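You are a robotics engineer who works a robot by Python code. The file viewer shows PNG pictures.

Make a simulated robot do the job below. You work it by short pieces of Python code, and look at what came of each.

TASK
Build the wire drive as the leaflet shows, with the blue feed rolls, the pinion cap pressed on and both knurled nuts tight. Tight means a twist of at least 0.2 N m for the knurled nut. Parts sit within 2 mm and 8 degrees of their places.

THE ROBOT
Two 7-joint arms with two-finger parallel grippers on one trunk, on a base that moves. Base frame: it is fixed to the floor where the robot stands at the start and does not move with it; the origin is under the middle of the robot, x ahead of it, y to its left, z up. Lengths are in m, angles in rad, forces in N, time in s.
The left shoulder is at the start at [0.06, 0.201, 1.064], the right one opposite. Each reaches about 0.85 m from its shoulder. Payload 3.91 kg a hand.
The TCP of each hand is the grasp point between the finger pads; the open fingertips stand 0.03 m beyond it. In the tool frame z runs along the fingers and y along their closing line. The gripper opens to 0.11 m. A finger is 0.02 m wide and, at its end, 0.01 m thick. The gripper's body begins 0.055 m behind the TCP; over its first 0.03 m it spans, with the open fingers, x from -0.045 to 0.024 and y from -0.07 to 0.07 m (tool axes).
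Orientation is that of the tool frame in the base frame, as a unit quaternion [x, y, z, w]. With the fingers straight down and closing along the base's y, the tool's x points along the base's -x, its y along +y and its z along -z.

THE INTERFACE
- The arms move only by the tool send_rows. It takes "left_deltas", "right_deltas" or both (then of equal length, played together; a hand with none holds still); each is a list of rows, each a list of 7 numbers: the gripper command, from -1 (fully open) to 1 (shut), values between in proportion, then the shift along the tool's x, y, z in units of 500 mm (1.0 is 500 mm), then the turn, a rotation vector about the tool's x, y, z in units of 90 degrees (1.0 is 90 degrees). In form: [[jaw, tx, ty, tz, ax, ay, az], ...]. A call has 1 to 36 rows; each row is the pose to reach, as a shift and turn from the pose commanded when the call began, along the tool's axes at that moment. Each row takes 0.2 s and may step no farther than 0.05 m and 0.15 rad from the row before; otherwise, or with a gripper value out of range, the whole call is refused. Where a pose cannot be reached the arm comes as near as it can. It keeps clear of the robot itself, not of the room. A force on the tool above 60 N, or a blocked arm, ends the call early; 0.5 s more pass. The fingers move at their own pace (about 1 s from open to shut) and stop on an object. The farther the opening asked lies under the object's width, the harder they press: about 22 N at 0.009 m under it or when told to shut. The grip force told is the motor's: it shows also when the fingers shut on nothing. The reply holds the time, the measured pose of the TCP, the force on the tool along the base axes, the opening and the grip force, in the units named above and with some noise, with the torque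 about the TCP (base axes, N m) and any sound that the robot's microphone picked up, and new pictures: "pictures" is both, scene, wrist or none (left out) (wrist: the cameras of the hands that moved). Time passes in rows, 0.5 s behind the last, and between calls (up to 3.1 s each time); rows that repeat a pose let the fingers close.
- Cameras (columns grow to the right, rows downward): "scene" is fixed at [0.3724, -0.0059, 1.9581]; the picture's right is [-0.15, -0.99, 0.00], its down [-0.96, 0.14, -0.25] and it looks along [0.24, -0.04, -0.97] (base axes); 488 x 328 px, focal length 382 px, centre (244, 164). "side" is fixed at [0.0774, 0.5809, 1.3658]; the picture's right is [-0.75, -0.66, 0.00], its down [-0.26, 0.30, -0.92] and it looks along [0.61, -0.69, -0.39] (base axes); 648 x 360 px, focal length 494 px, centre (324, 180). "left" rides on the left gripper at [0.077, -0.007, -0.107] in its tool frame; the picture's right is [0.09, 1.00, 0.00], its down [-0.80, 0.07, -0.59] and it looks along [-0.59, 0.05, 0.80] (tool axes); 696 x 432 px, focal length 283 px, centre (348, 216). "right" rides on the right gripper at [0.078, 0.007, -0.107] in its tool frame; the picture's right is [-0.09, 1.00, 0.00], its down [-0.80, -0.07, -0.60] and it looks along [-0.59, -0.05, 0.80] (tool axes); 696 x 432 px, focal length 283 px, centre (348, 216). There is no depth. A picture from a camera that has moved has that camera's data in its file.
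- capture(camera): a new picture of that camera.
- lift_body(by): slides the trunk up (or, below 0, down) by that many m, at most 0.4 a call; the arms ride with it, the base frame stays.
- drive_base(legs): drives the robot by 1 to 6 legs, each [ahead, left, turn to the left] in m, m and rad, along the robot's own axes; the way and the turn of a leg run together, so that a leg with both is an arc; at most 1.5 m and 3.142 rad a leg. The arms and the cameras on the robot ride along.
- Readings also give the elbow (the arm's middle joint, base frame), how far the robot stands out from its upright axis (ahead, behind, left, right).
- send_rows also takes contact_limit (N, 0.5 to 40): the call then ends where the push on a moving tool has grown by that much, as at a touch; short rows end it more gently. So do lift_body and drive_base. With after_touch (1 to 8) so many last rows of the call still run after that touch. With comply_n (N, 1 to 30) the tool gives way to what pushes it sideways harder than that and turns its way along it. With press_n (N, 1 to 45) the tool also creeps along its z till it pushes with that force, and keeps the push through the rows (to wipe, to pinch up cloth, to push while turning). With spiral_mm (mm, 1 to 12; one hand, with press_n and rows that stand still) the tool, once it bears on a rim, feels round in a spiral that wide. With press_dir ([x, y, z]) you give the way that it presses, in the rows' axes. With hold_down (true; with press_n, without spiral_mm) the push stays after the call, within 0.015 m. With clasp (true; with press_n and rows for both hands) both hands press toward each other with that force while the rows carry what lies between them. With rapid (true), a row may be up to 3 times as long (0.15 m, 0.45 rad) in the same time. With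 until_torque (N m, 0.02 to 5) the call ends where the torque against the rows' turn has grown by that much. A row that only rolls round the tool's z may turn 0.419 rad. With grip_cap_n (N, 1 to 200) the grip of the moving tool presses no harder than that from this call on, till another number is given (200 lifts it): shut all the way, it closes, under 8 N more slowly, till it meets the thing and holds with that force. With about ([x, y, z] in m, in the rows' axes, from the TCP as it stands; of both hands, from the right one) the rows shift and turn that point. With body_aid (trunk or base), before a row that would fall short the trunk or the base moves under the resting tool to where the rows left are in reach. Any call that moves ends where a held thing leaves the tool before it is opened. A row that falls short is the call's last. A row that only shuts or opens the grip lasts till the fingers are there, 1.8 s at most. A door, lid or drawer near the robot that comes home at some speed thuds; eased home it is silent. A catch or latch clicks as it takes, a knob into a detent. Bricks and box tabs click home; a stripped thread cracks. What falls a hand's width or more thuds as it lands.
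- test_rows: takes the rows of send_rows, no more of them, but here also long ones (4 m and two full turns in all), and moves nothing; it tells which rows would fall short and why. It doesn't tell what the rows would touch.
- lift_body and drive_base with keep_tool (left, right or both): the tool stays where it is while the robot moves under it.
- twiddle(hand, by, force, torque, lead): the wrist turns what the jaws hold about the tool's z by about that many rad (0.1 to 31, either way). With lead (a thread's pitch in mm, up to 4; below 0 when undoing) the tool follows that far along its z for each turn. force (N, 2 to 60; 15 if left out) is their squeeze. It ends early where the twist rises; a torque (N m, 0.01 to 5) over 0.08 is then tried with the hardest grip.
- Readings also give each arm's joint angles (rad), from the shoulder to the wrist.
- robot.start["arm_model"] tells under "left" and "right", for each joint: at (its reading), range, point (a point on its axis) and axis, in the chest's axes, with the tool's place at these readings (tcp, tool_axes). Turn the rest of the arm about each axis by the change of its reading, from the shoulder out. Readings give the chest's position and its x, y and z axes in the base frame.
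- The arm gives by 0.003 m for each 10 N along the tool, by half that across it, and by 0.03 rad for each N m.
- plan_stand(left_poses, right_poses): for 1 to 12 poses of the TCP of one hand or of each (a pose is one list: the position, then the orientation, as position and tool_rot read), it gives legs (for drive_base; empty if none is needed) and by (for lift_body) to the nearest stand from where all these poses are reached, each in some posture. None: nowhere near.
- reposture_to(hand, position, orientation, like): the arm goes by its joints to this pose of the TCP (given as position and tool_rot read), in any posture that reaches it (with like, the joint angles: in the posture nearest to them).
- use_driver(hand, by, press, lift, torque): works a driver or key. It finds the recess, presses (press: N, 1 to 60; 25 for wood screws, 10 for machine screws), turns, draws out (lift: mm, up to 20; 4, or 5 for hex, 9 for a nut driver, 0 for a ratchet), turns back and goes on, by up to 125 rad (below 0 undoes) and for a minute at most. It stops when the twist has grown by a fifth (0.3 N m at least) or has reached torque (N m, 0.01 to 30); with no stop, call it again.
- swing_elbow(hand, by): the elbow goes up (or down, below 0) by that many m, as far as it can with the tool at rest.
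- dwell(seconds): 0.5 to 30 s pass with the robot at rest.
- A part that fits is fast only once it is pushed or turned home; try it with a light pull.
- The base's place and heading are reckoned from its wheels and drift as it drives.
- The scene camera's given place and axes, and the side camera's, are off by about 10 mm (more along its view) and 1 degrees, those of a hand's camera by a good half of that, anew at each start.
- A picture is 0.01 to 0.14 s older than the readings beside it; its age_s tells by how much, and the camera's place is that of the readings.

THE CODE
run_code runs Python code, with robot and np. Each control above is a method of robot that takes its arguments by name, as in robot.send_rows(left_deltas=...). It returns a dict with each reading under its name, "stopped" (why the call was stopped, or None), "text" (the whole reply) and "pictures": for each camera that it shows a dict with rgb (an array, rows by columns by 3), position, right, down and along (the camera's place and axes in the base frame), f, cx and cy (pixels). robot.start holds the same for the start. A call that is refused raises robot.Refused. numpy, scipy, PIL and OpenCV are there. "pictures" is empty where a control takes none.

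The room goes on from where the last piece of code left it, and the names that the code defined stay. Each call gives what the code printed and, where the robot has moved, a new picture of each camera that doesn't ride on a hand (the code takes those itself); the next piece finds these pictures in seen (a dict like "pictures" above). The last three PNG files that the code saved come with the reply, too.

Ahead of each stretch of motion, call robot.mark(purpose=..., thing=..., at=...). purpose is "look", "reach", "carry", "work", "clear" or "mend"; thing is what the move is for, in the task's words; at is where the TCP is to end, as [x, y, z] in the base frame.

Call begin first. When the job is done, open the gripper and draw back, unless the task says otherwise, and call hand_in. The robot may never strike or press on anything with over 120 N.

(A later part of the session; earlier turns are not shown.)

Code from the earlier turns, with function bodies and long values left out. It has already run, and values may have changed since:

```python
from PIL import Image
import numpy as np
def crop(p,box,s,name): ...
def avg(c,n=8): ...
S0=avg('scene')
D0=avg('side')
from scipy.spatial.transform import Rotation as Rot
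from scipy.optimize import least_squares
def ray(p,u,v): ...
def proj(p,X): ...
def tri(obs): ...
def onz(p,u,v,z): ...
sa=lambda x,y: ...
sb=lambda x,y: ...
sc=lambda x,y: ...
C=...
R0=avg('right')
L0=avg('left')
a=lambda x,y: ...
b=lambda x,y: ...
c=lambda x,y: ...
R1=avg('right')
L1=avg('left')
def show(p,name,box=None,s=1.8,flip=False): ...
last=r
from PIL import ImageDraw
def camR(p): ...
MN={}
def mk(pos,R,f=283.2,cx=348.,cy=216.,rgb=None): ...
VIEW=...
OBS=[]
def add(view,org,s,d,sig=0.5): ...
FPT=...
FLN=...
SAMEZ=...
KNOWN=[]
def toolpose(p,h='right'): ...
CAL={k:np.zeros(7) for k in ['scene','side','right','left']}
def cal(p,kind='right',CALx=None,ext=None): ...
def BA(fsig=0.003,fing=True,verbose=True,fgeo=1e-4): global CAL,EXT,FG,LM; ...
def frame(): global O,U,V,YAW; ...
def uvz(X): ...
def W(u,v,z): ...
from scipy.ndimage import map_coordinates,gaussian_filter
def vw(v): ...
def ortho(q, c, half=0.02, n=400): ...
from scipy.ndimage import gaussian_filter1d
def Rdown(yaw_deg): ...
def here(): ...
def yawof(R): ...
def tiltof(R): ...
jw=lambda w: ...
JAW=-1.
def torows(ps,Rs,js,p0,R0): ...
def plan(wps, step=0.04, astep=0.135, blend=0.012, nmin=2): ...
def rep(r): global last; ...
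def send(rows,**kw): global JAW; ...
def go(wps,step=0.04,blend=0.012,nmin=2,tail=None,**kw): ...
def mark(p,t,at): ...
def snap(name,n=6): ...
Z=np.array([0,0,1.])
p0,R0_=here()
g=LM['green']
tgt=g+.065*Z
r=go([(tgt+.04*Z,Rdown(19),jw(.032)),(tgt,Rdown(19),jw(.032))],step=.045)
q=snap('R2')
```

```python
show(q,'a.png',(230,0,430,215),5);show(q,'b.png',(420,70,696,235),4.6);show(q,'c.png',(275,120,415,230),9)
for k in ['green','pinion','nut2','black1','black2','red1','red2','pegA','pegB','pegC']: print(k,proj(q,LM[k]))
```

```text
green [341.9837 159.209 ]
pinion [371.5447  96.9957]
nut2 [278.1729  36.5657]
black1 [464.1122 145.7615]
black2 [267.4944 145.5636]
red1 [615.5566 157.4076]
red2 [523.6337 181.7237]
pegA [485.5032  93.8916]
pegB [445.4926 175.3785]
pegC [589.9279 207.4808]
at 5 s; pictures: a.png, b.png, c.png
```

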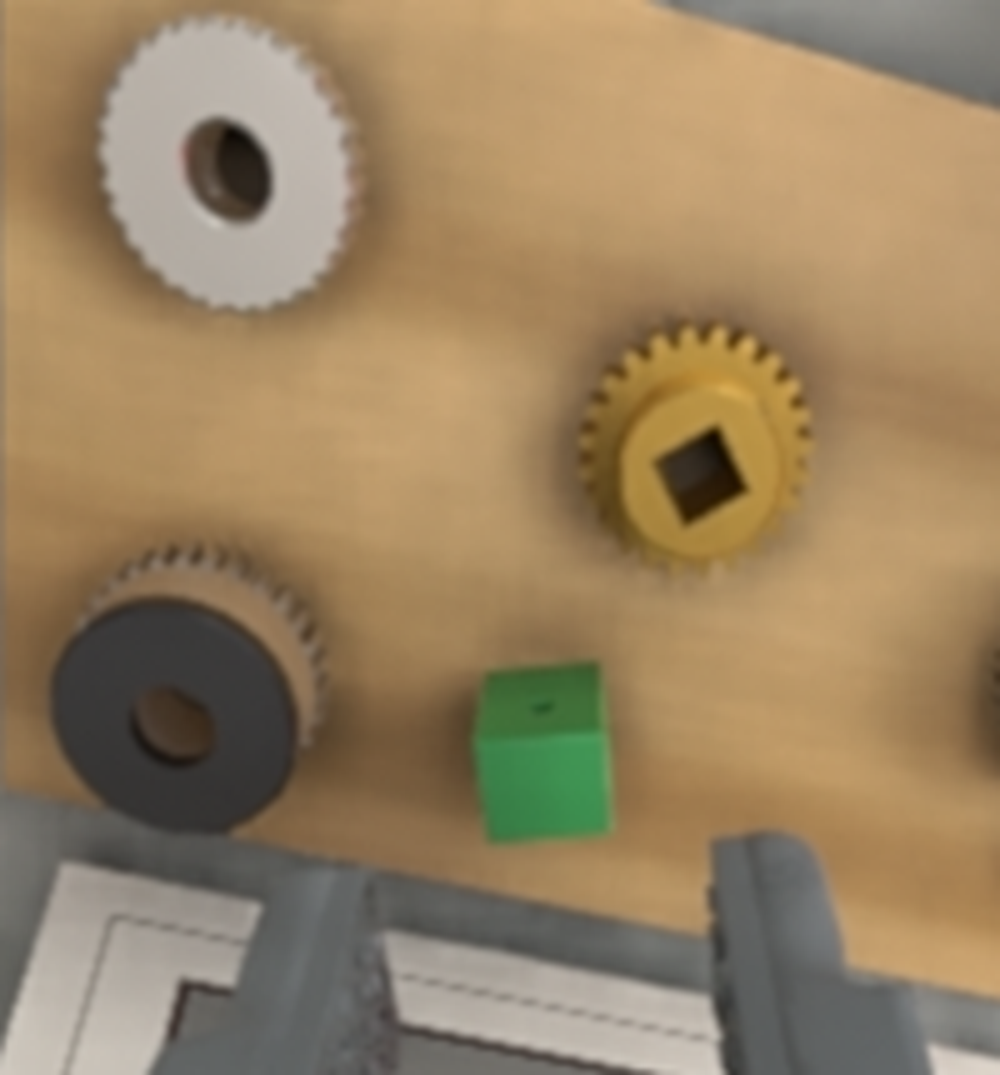

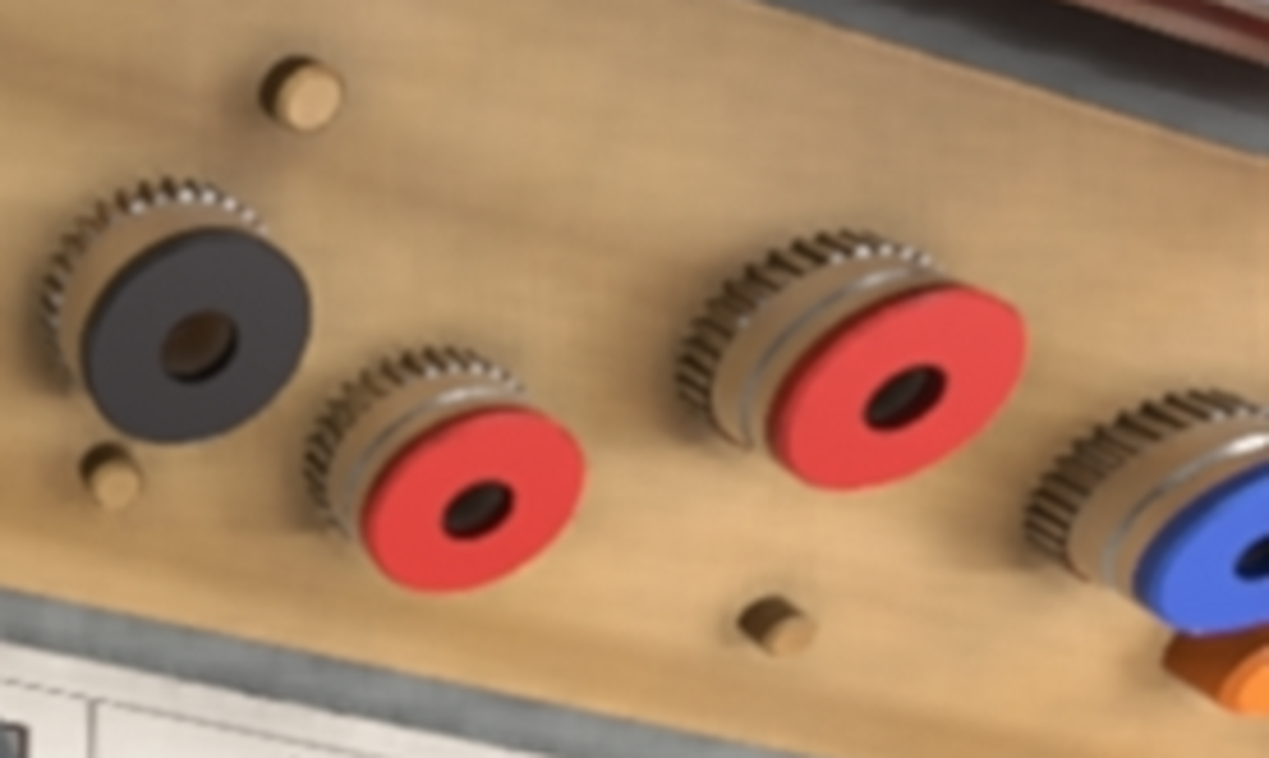

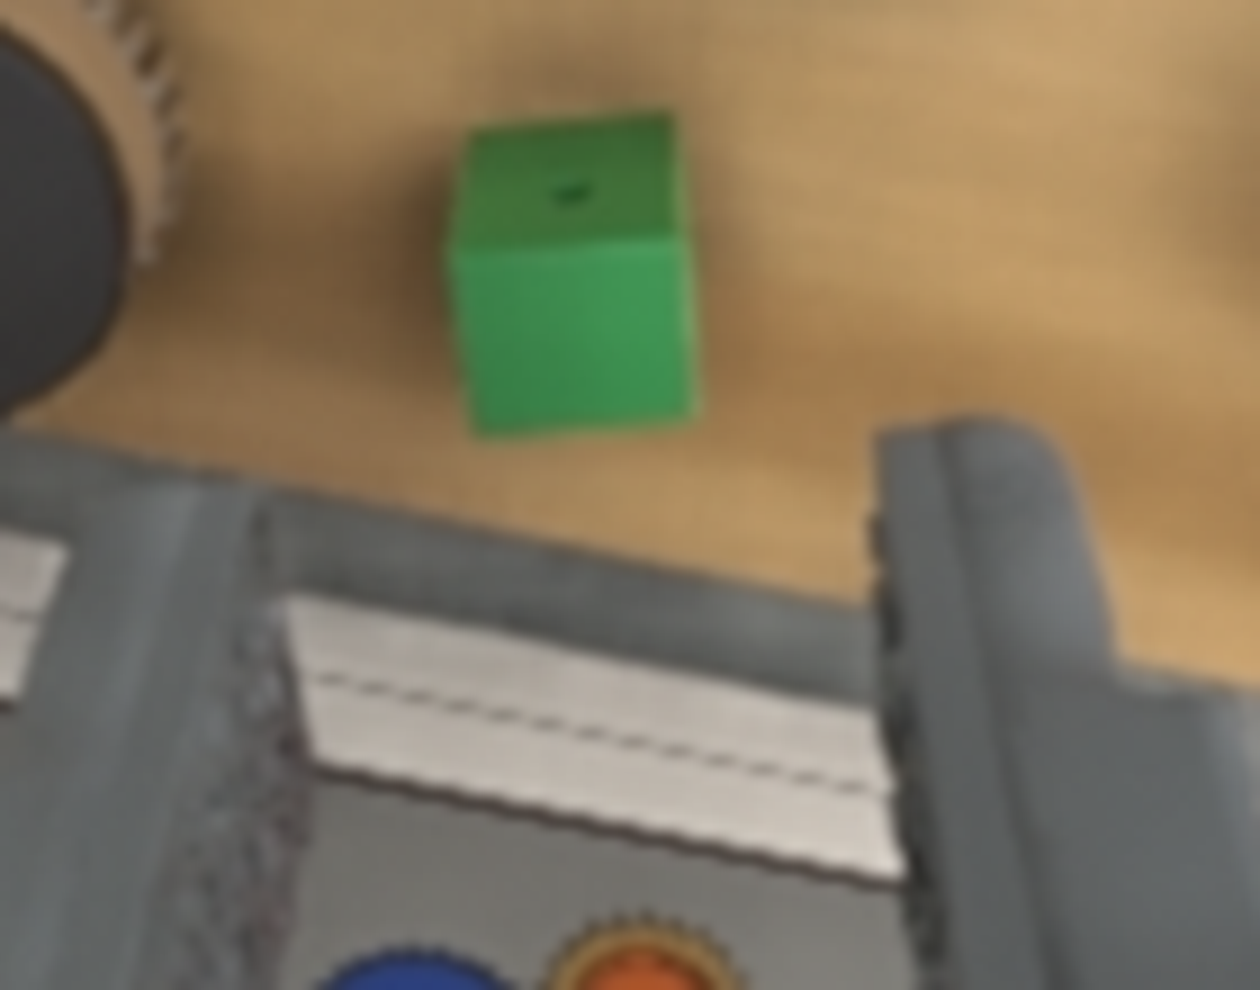

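```python
add('R2',(230,0),5,dict(nut2=(227,171),pinion=(702,476),black2=(174,725)),.3)
add('R2',(420,70),4.6,dict(black1=(200,346),red2=(478,510),red1=(905,398),pegA=(308,98),pegB=(115,485),pegC=(789,633)),.3)
gc=np.array([275,120])+np.array([(446,256),(692,234),(700,420),(474,441)])/9
FPT+=[('right',(.01,.0162,.03),(275+873/9,120+431/9)),('right',(.01,-.0162,.03),(275+262/9,120+483/9))]
def quad(q,px,z):
    X=uvz(np.array([onz(q,*p,z) for p in px]));e=np.roll(X,-1,0)-X
    ang=np.degrees(np.angle(np.sum(np.exp(4j*np.arctan2(e[:,1],e[:,0]))))/4)
    return X.mean(0),np.linalg.norm(e,axis=1),ang
c_,_,_=quad(q,gc,LM['green'][2]);add('R2',(0,0),1,dict(green=proj(q,W(*c_))),.3)
FGS=np.array([.001,.001,.0005]);BA(fgeo=FGS);frame();q=vw('R2')
print(quad(q,gc,LM['green'][2]))
pc=np.array([230,0])+np.array([(651,461),(719,423),(751,490),(686,528)])/5
print(quad(q,pc,LM['pinion'][2]))
for k in ['green','pinion','sock','shaft','bdFR','black1']: print(k,uvz(LM[k])*1000)
print(uvz(here()[0]))
# bottom front edge of green -> board height
for z in (.884,.886,.888,.890):
    Rt=Rdown(19);print(z,[Rt.T@(onz(q,*p,z)-LM['green']) for p in np.array([275,120])+np.array([(468,130),(675,111)])/9])
```

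```text
S0 rms 0.3 [('bdFL', array([-0.2,  1. ]))] [ 0.  0.  0.  0.  0. -0.]
D0 rms 0.25 [('brH1', array([-1. , -0.7]))] [ 0.   0.   0.   0.  -0.  -0.1]
R0 rms 0.22 [] [ -1.7   0.1   0.2  -0.1  -0.2 -14.2]
L0 rms 0.35 [] [  1.4   0.4  -0.1   0.3   0.2 -14.7]
R1 rms 0.21 [] [-0.  -0.1 -0.  -0.2  0.  -0. ]
L1 rms 0.26 [] [-0.  -0.   0.  -0.1 -0.3  0.1]
R2 rms 0.05 [] [ 0.   0.1 -0.1  0.1  0.   0.1]
f [ 0.  -0.2] f [-0.1  0.7] f [ 0.4 -0.1] f [-0.3 -0.1] f [ 0.1 -0.1] f [ 0.2 -0.2] l -0.2 l 0.2 l -1.0 l 0.8 
cost 48.7 fg [-0.0004  0.0007 -0.    ]
scene [-0.0048 -0.0086 -0.0193 -0.015  -0.0017  0.0031 -0.0003] sd [0.0065 0.0082 0.005  0.0074 0.0058 0.0029 0.003 ]
side [-0.01   -0.0033 -0.005  -0.0033  0.017   0.0102 -0.0004] sd [0.0029 0.0038 0.0046 0.0035 0.0028 0.0039 0.0029]
right [ 0.0034 -0.0044  0.012  -0.0018 -0.      0.0059 -0.0033] sd [0.0003 0.0004 0.0009 0.0017 0.0019 0.0015 0.0026]
left [-0.0054 -0.0044 -0.0064 -0.0053  0.0018 -0.0014 -0.0003] sd [0.0017 0.002  0.0022 0.0033 0.0032 0.0025 0.0028]
(array([ 0.1235, -0.1398,  0.9137]), array([0.0165, 0.0136, 0.0159, 0.0137]), np.float64(18.58122141034261))
(array([ 0.0862, -0.1303,  0.9042]), array([0.0085, 0.0082, 0.0084, 0.0085]), np.float64(43.24076552593966))
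green [ 123.539  -139.7915  913.6994]
pinion [  86.1626 -130.2701  904.1663]
sock [ -0.2552   0.1865 921.1764]
shaft [-26.7194   0.1518 939.938 ]
bdFR [  46.9208 -213.2363  887.2104]
black1 [ 98.9831 -67.7393 910.4007]
[ 0.1236 -0.1388  0.9786]
0.884 [array([ 0.0045, -0.0086,  0.0297]), array([0.0045, 0.0073, 0.0297])]
0.886 [array([ 0.0052, -0.0084,  0.0277]), array([0.0053, 0.0074, 0.0277])]
0.888 [array([ 0.006 , -0.0082,  0.0257]), array([0.006 , 0.0074, 0.0257])]
0.89 [array([ 0.0067, -0.008 ,  0.0237]), array([0.0067, 0.0075, 0.0237])]
at 5 s; pictures: none, as the robot has not moved
```

```python
r=go([(LM['green']+.017*Z,Rdown(18.6),jw(.028))],step=.02,tail=[jw(.004)])
q=snap('T');show(q,'a.png',(230,60,470,260),5)
```

```text
t 6.8 stop None | uvz [ 123.8 -132.8  942. ] read [ 124.1 -133.6  941.8] yaw 19.18 tilt [0.32 1.02] F [-6.6, 5.8, 29.4] T [0.39, 0.31, 0.05] w 0.0066 4.7 {"right joints allow a turn about the tool's z of": [4.014, -3.142]}
at 7 s; pictures: scene, side, a.png
```

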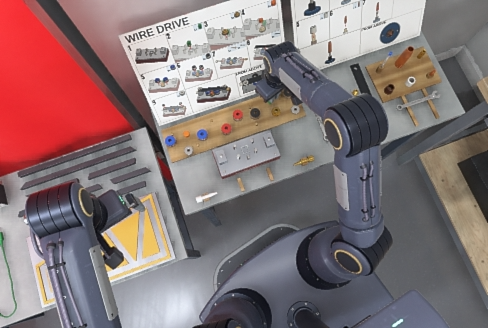

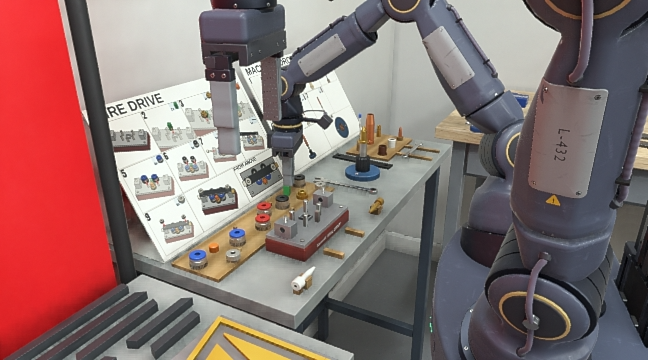

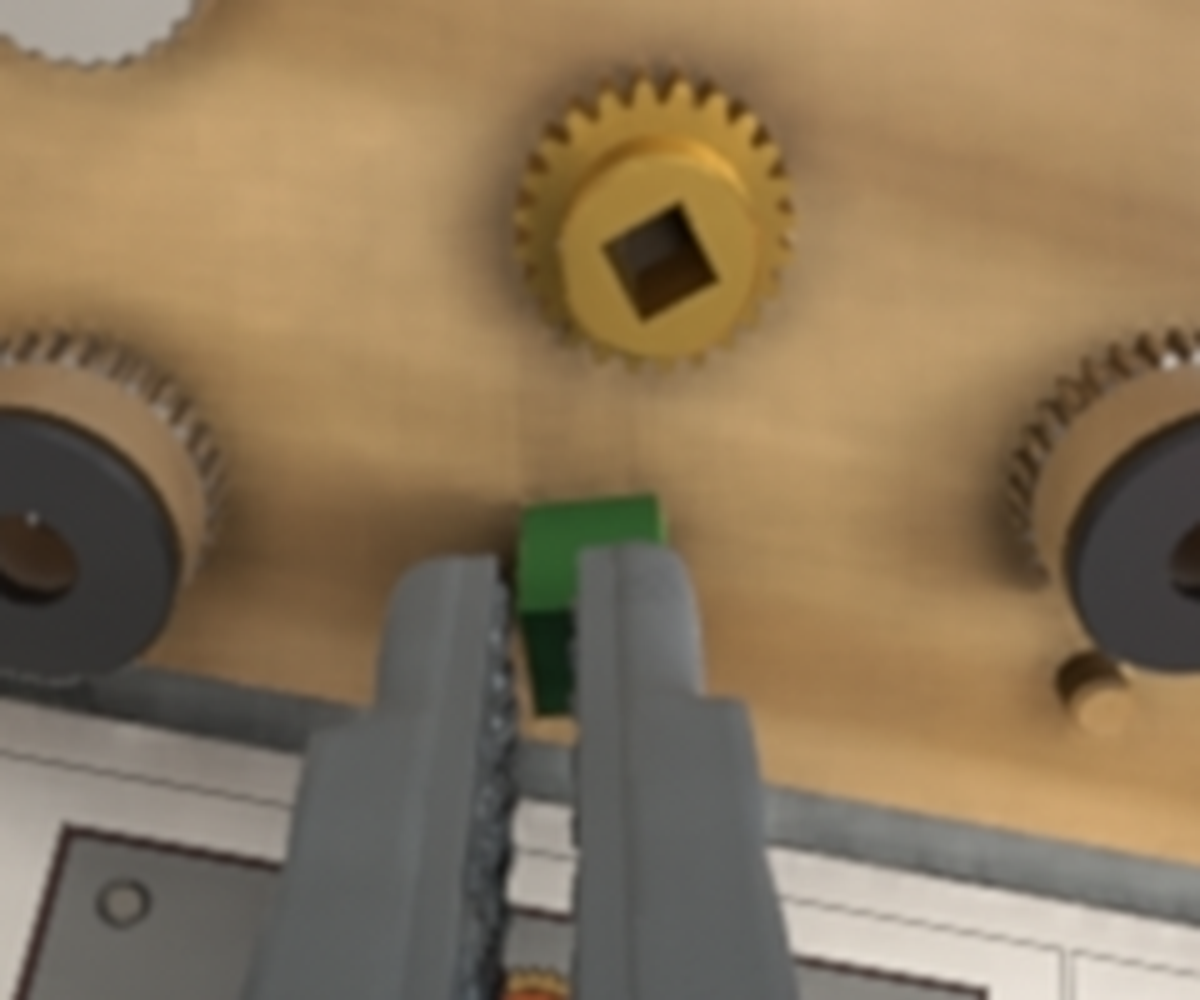

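```python
print(r['text'])
Rt=Rdown(19)
for z in (.887,.890): print([Rt.T@(onz(q,*p,z)-LM['green']) for p in np.array([230,60])+np.array([(522,508),(657,495)])/5])
print(proj(q,LM['pinion']),np.array([230,60])+np.array([660,261])/5)
show(seen['side'],'a.png',(250,120,350,220),9);show(avg('left'),'b.png',(0,60,150,210),6);show(q,'c.png')
```

```text
clock: 6.8
left_position: [0.4736, 0.2457, 1.2326]
left_tool_rot: [-0.221, 0.975, -0.001, 0.0]
left_force: [-0.2, 0.4, -0.6]
left_torque: [-0.04, 0.02, -0.01]
left_width: 0.1099
left_finger_force: 0.1
left_joint angles: [-0.316, 0.101, 0.014, 1.401, -0.337, 1.749, 0.288]
left_elbow: [0.17, 0.1933, 1.3843]
right_position: [0.8163, -0.1525, 0.9418]
right_tool_rot: [-0.267, 0.964, 0.008, 0.003]
right_force: [-6.6, 5.8, 29.4]
right_torque: [0.39, 0.31, 0.05]
right_width: 0.0066
right_finger_force: 4.7
right_joint angles: [-0.187, 0.679, -0.464, 1.489, -0.049, 0.958, -0.246]
right_elbow: [0.57, -0.2363, 1.3232]
right joints allow a turn about the tool's z of: [4.014, -3.142]
trunk travel left (down, up): [-0.508, 0.082]
robot x, y, heading: [0.2189, -0.12, 0.446]
stands out: [0.57, 0.287, 0.38, 0.344]
chest position: [0.2195, -0.1193, 1.0647]
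chest axes: [[0.9033, 0.4289, 0.0003], [-0.4289, 0.9033, -0.0016], [-0.0009, 0.0014, 1.0]]
[array([-0.0004,  0.0038,  0.0267]), array([-0.0003,  0.0196,  0.0267])]
[array([0.0011, 0.0041, 0.0237]), array([0.0012, 0.0195, 0.0237])]
[362.8828 110.6314] [362.  112.2]
at 7 s; pictures: a.png, b.png, c.png
```

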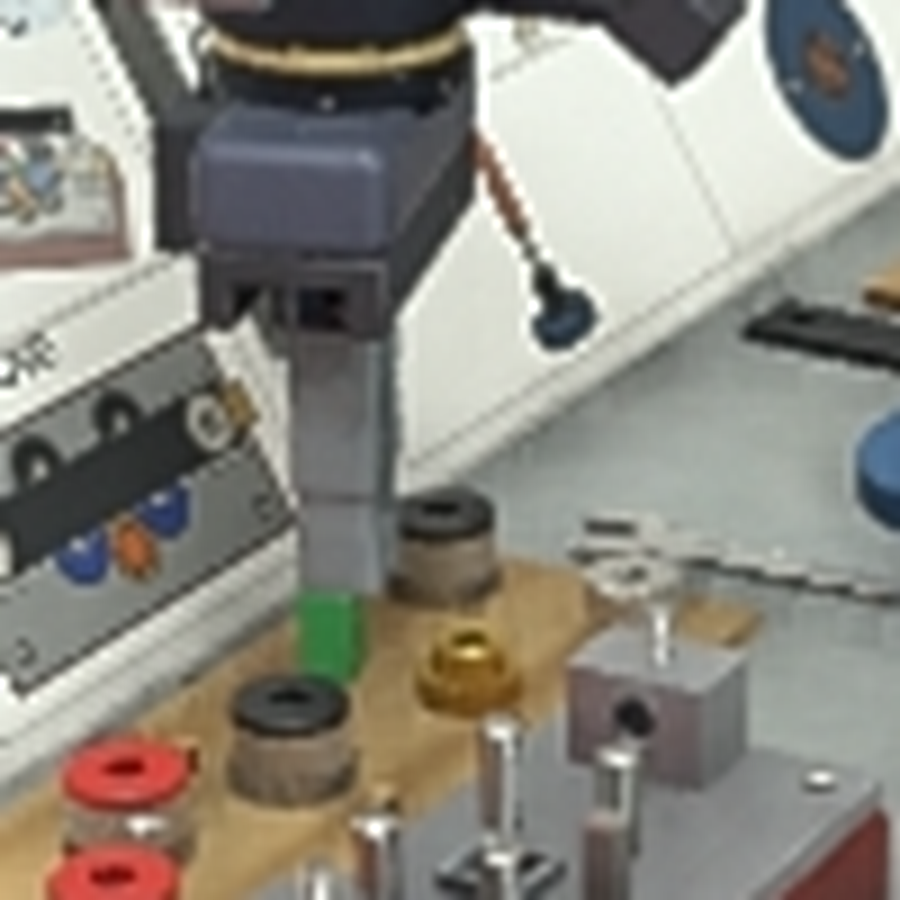

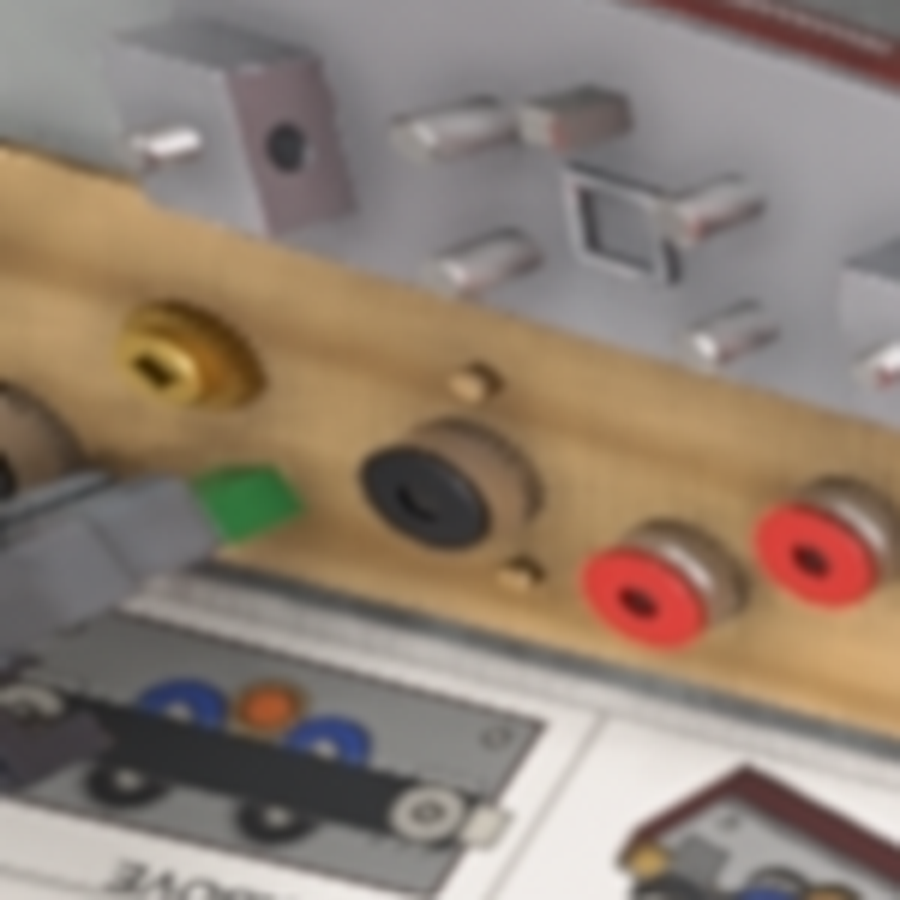

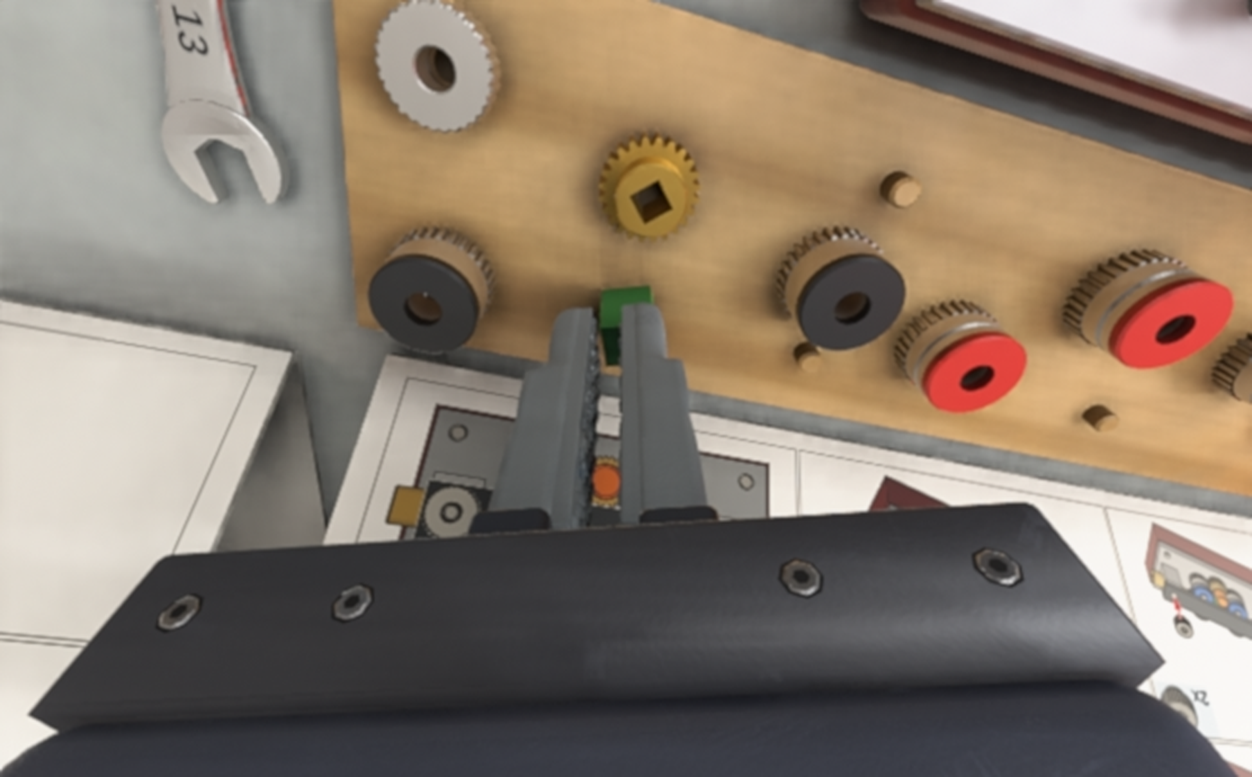

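```python
def rel(ds,js,dyaw=None):
    p0,R0=here();dyaw=dyaw if dyaw is not None else [0]*len(ds)
    return torows([p0+(d[0]*U+d[1]*V+d[2]*Z)/1000 for d in ds],[Rot.from_euler('z',a,degrees=True).as_matrix()@R0 for a in dyaw],js if np.ndim(js) else [js]*len(ds),p0,R0)
mark('mend','green centre guide',W(.1253,-.1268,.931))
r=send(rel([(0,2.5,1),(0,4.5,4),(0,6,7.5),(0,7.2,11),(0,7.4,15),(0,7.4,20),(0.5,9,22),(1.3,11.5,22),(1.8,13,22)],[JAW]*8+[jw(.032)]))
q=snap('R3');show(q,'a.png',(230,60,470,260),5)
```

```text
t 9.1 stop None | uvz [ 125.2 -126.8  951.5] read [ 126.7 -126.   952.4] yaw 19.02 tilt [ 0.08 -0.16] F [0.1, -0.1, 0.0] T [0.01, 0.02, 0.0] w 0.0319 0.0 {"right joints allow a turn about the tool's z of": [3.84, -3.142]}
at 9 s; pictures: scene, side, a.png
```

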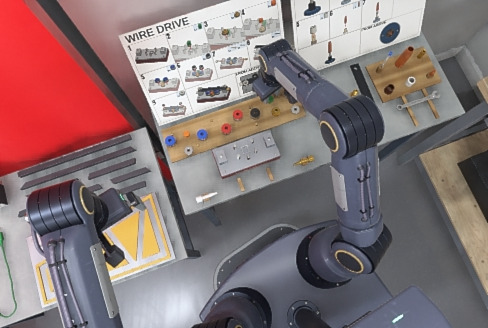

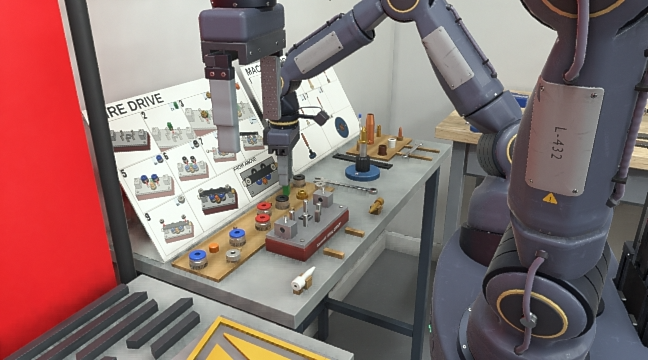

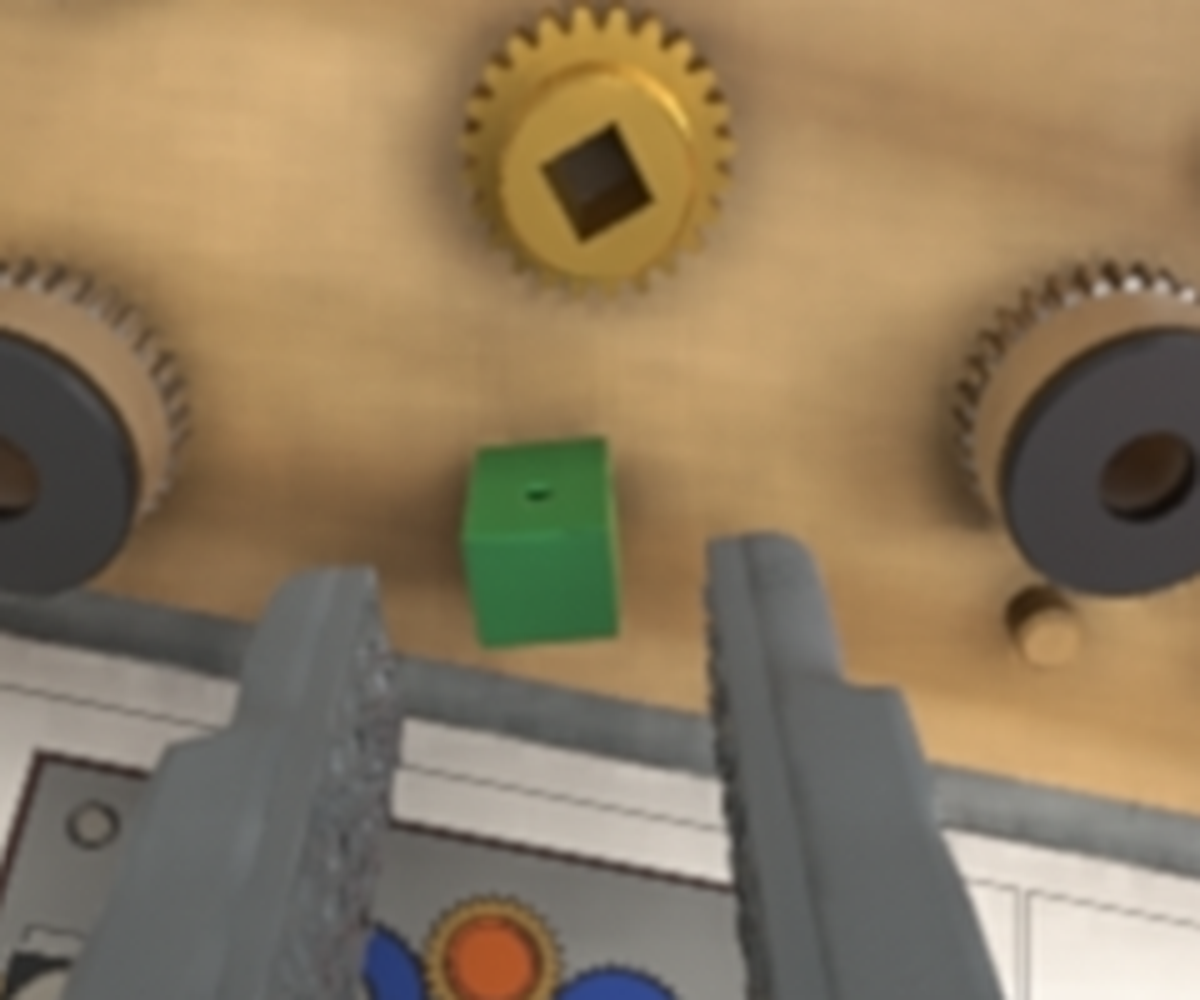

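```python
PAIRS=[]
def send(rows,**kw):
    global JAW;r=robot.send_rows(right_deltas=rows,pictures='wrist',**kw);JAW=rows[-1][0]
    p=r['pictures']['right'];Rt=Rot.from_quat(r['right_tool_rot']).as_matrix()
    PAIRS.append(np.r_[Rt.T@(p['position']-r['right_position']),Rot.from_matrix(Rt.T@camR(p)).as_rotvec()])
    rep(r);return r
gc=np.array([230,60])+np.array([(462,541),(614,530),(620,637),(480,650)])/5
c_,e_,a_=quad(q,gc,LM['green'][2]);print(c_,e_,a_)
print(quad(q,np.array([230,60])+np.array([(539,168),(618,121),(655,199),(581,244)])/5,LM['pinion'][2]))
r=go([(W(*c_)+.017*Z,Rdown(18.7),JAW)],step=.008)
print(PAIRS[-1],toolpose(r['pictures']['right'])[0]-here()[0])
if abs(r['right_force'][2])<3:
    r=send([[jw(.004),0,0,0,0,0,0]]);print(PAIRS[-1],toolpose(r['pictures']['right'])[0]-here()[0])
q=snap('R4');show(q,'a.png',(230,60,470,260),5)
```

```text
[ 0.1245 -0.128   0.9137] [0.0159 0.0129 0.0155 0.0133] 18.71811378145155
(array([ 0.0853, -0.1317,  0.9042]), array([0.0086, 0.0079, 0.0083, 0.0081]), np.float64(42.97794773949299))
t 10.2 stop None | uvz [ 125.2 -127.4  930.6] read [ 125.5 -127.4  930.2] yaw 18.53 tilt [ 0.04 -0.14] F [0.4, -0.2, -0.3] T [0.0, 0.0, 0.0] w 0.0319 0.0 {"right joints allow a turn about the tool's z of": [3.84, -3.316]}
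[ 0.0782  0.0075 -0.1082 -0.4818 -0.5256  1.5957] [0. 0. 0.]
t 11.0 stop None | uvz [ 124.7 -128.2  930.1] read [ 127.6 -126.6  931.6] yaw 18.47 tilt [0.08 0.35] F [0.3, -0.1, -0.4] T [-0.01, 0.0, 0.02] w 0.015 22.0 {'left_mean force': [0.08, -0.05, -0.14], 'right_mean force': [0.03, 0.02, -0.13], "right joints allow a turn about the tool's z of": [3.84, -3.316]}
[ 0.0813  0.0071 -0.1062 -0.4822 -0.5277  1.5988] [0. 0. 0.]
at 11 s; pictures: scene, side, a.png
```

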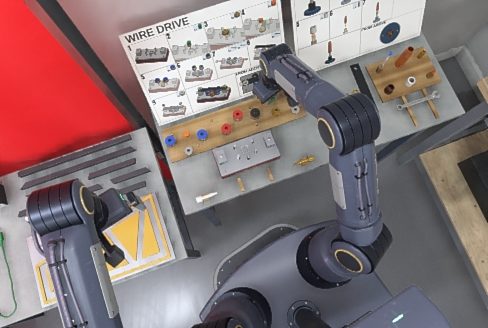

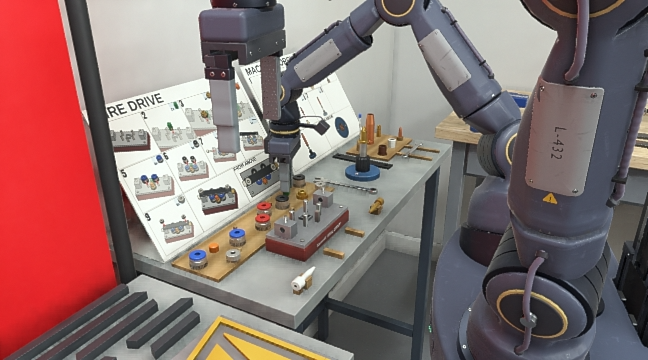

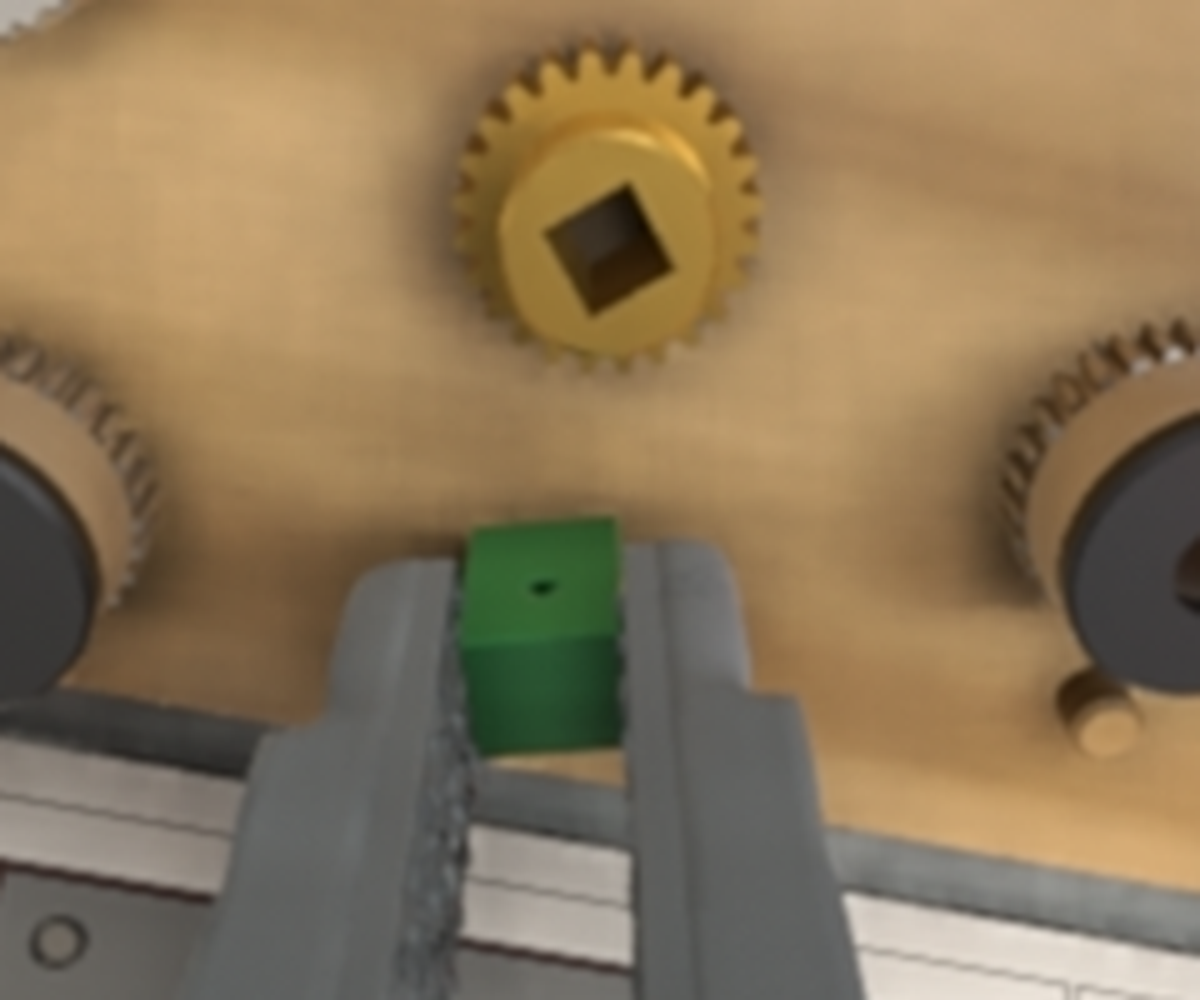

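```python
from scipy.optimize import minimize
def samp(q,X):
    if 'f32' not in q: q['f32']=np.sqrt(q['rgb'].astype(float)+10)*16
    uv=proj(q,X)-.5
    return np.stack([map_coordinates(q['f32'][...,i],[uv[...,1],uv[...,0]],order=1,mode='nearest') for i in range(3)],-1)
TH=np.linspace(0,2*np.pi,48,endpoint=False)
def shape(kind,r,ang=0,r2=None):
    if kind=='c': n=np.c_[np.cos(TH),np.sin(TH)];return n*r,n
    r2=r2 or r;t=np.linspace(-.8,.8,12);o=np.ones(12)
    p=np.r_[np.c_[o*r,t*r2],np.c_[-t*r,o*r2],np.c_[-o*r,-t*r2],np.c_[t*r,-o*r2]];n=np.repeat([[1,0],[0,1],[-1,0],[0,-1]],12,0)
    M=Rot.from_euler('z',ang,degrees=True).as_matrix()[:2,:2];return p@M.T,n@M.T
def fit(q,c,kind,r,ang=0,r2=None,rng=.0025,B=None,rtol=.0004):
    B=np.array([U,V]) if B is None else B;h=0.6*np.linalg.norm(c-q['position'])/q['f']
    def sc_(d,dr=0,da=0):
        p,n=shape(kind,r+dr,ang+da,(r2+dr) if r2 else None);X=c+(np.asarray(d)[...,None,:]+p)@B
        g=np.linalg.norm(samp(q,X+h*n@B)-samp(q,X-h*n@B),axis=-1);return np.sqrt(g+1).mean(-1)
    t=np.arange(-rng,rng+1e-9,.00025);G=np.stack(np.meshgrid(t,t),-1).reshape(-1,2);d0=G[np.argmax(sc_(G))]
    f=lambda x:-sc_(x[:2]/1e3,x[2]/1e3,x[3]*5)+(max(0,abs(x[2])-rtol*1e3)*3)**2+.01*x[3]**2
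    x0=np.r_[d0*1e3,0,0];s=minimize(f,x0,method='Nelder-Mead',options=dict(initial_simplex=np.r_[[x0],x0+.25*np.eye(4)],xatol=.01,fatol=1e-4))
    x=s.x;return dict(c=c+x[:2]/1e3@B,d=x[:2],r=r+x[2]/1e3,r2=(r2+x[2]/1e3) if r2 else None,ang=ang+x[3]*5,s=-s.fun,kind=kind)
SH={k:('c',.0047) for k in ['black1','black2','red1','red2','blue1','blue2']}
SH.update(nut1=('c',.0043),nut2=('c',.0043),pinion=('s',.0041,43.))
SH.update({k:('c',.0035) for k in ['pegA','pegB','pegC','pegD']})
def mosaic(q,F,name,half=.012,n=240):
    ims=[]
    for k,f in F.items():
        im=Image.fromarray(ortho(q,f['c'],half,n));d=ImageDraw.Draw(im);p,_=shape(f['kind'],f['r'],f['ang'],f['r2'])
        for a_,b_ in p[::2]: x=n/2-b_/half*n/2;y=n/2-a_/half*n/2;d.ellipse([x-1,y-1,x+1,y+1],fill=(0,255,255))
        d.text((2,2),k,fill=(255,255,0));ims.append(np.array(im))
    while len(ims)%5: ims.append(ims[0]*0)
    Image.fromarray(np.vstack([np.hstack(ims[i:i+5]) for i in range(0,len(ims),5)])).save(name)
def auto(v,keys,name='m.png',sig=.35,rng=.0025):
    q=vw(v);F={}
    for k in keys:
        F[k]=fit(q,LM[k],*SH[k],rng=rng);add(v,(0,0),1,{k:proj(q,F[k]['c'])},sig)
    print(v,' '.join(f"{k}:{f['d'].round(1)} r{f['r']*1e3:.1f}"+(f" a{f['ang']:.1f}" if f['kind']=='s' else '') for k,f in F.items()))
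    mosaic(q,F,name);return F
def pnp(v):
    p=VIEW[v][1];ob=[o for o in OBS if o[0]==v and o[1] in LM];X=np.array([LM[o[1]] for o in ob]);uv=np.array([o[2] for o in ob])
    f=lambda e:np.r_[((proj(cal(p,'right',None,e),X)-uv)/.4).ravel(),e/np.array([.0008]*3+[.002]*3)]
    s=least_squares(f,np.zeros(6),x_scale=1e-3,loss='soft_l1',f_scale=2);EXT[v]=s.x
    P_,R_=tp(v);print('pnp',v,(s.x*1e3).round(1),'res',np.abs(s.fun[:-6]*.4).max().round(2),'tool',(uvz(P_)*1e3).round(1),round(yawof(R_),2),tiltof(R_));return P_,R_
def tcam(v=None): 
    q=cal(mk(*MN['right']),'right');q['rgb']=VIEW[v][1]['rgb'] if v else None;return q
def tp(v):
    q=vw(v);t=tcam();R_=camR(q)@camR(t).T;return q['position']-R_@t['position'],R_
del VIEW['T']
ks=['black1','black2','red1','red2','nut2','pinion','pegA','pegB','pegC']
auto('R2',ks,'a.png');pnp('R2');auto('R3',ks[:4]+ks[5:],'b.png');pnp('R3');auto('R4',ks,'c.png');pnp('R4')
```

```text
R2 black1:[0.4 0.1] r5.0 black2:[-0.3  0.2] r4.4 red1:[0.1 0.1] r4.7 red2:[0.2 0.1] r4.7 nut2:[-0.   0.1] r4.3 pinion:[ 0.1 -0.1] r3.9 a42.2 pegA:[-0. -0.] r3.6 pegB:[-0.  -0.1] r3.4 pegC:[-0.3  0.9] r3.8
pnp R2 [-0.1  0.4  0.1 -1.6 -0.5 -0.2] res 0.94 tool [ 123.6 -138.6  978.7] 18.98 [-0.19 -0.05]
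R3 black1:[-0.6 -1.8] r5.0 black2:[-0.6 -1.2] r5.1 red1:[-0.8 -2.3] r4.8 red2:[-1. -2.] r4.7 pinion:[-0.8 -1.5] r4.0 a43.1 pegA:[-0.4 -0.8] r3.3 pegB:[-1.5 -1.8] r3.6 pegC:[-1.3 -1.9] r3.7
pnp R3 [ 0.1  1.3  0.4  1.4 -0.9 -0.9] res 1.15 tool [ 125.7 -125.6  952. ] 18.97 [ 0.15 -0.09]
R4 black1:[-1.4 -2.1] r4.9 black2:[-1.8 -0.6] r5.0 red1:[-1.3 -3.6] r4.8 red2:[-1.8 -2.9] r4.7 nut2:[-1.4  0. ] r4.2 pinion:[-1.5 -1.4] r4.0 a42.6 pegA:[-1.4 -2.5] r3.6 pegB:[-1.4 -1.5] r3.2 pegC:[-2.  -2.9] r3.8
pnp R4 [ 0.8  1.3  1.7 -0.8  1.   0.1] res 1.32 tool [ 125.6 -127.1  931.7] 18.48 [0.02 0.32]
at 11 s; pictures: a.png, b.png, c.png
```

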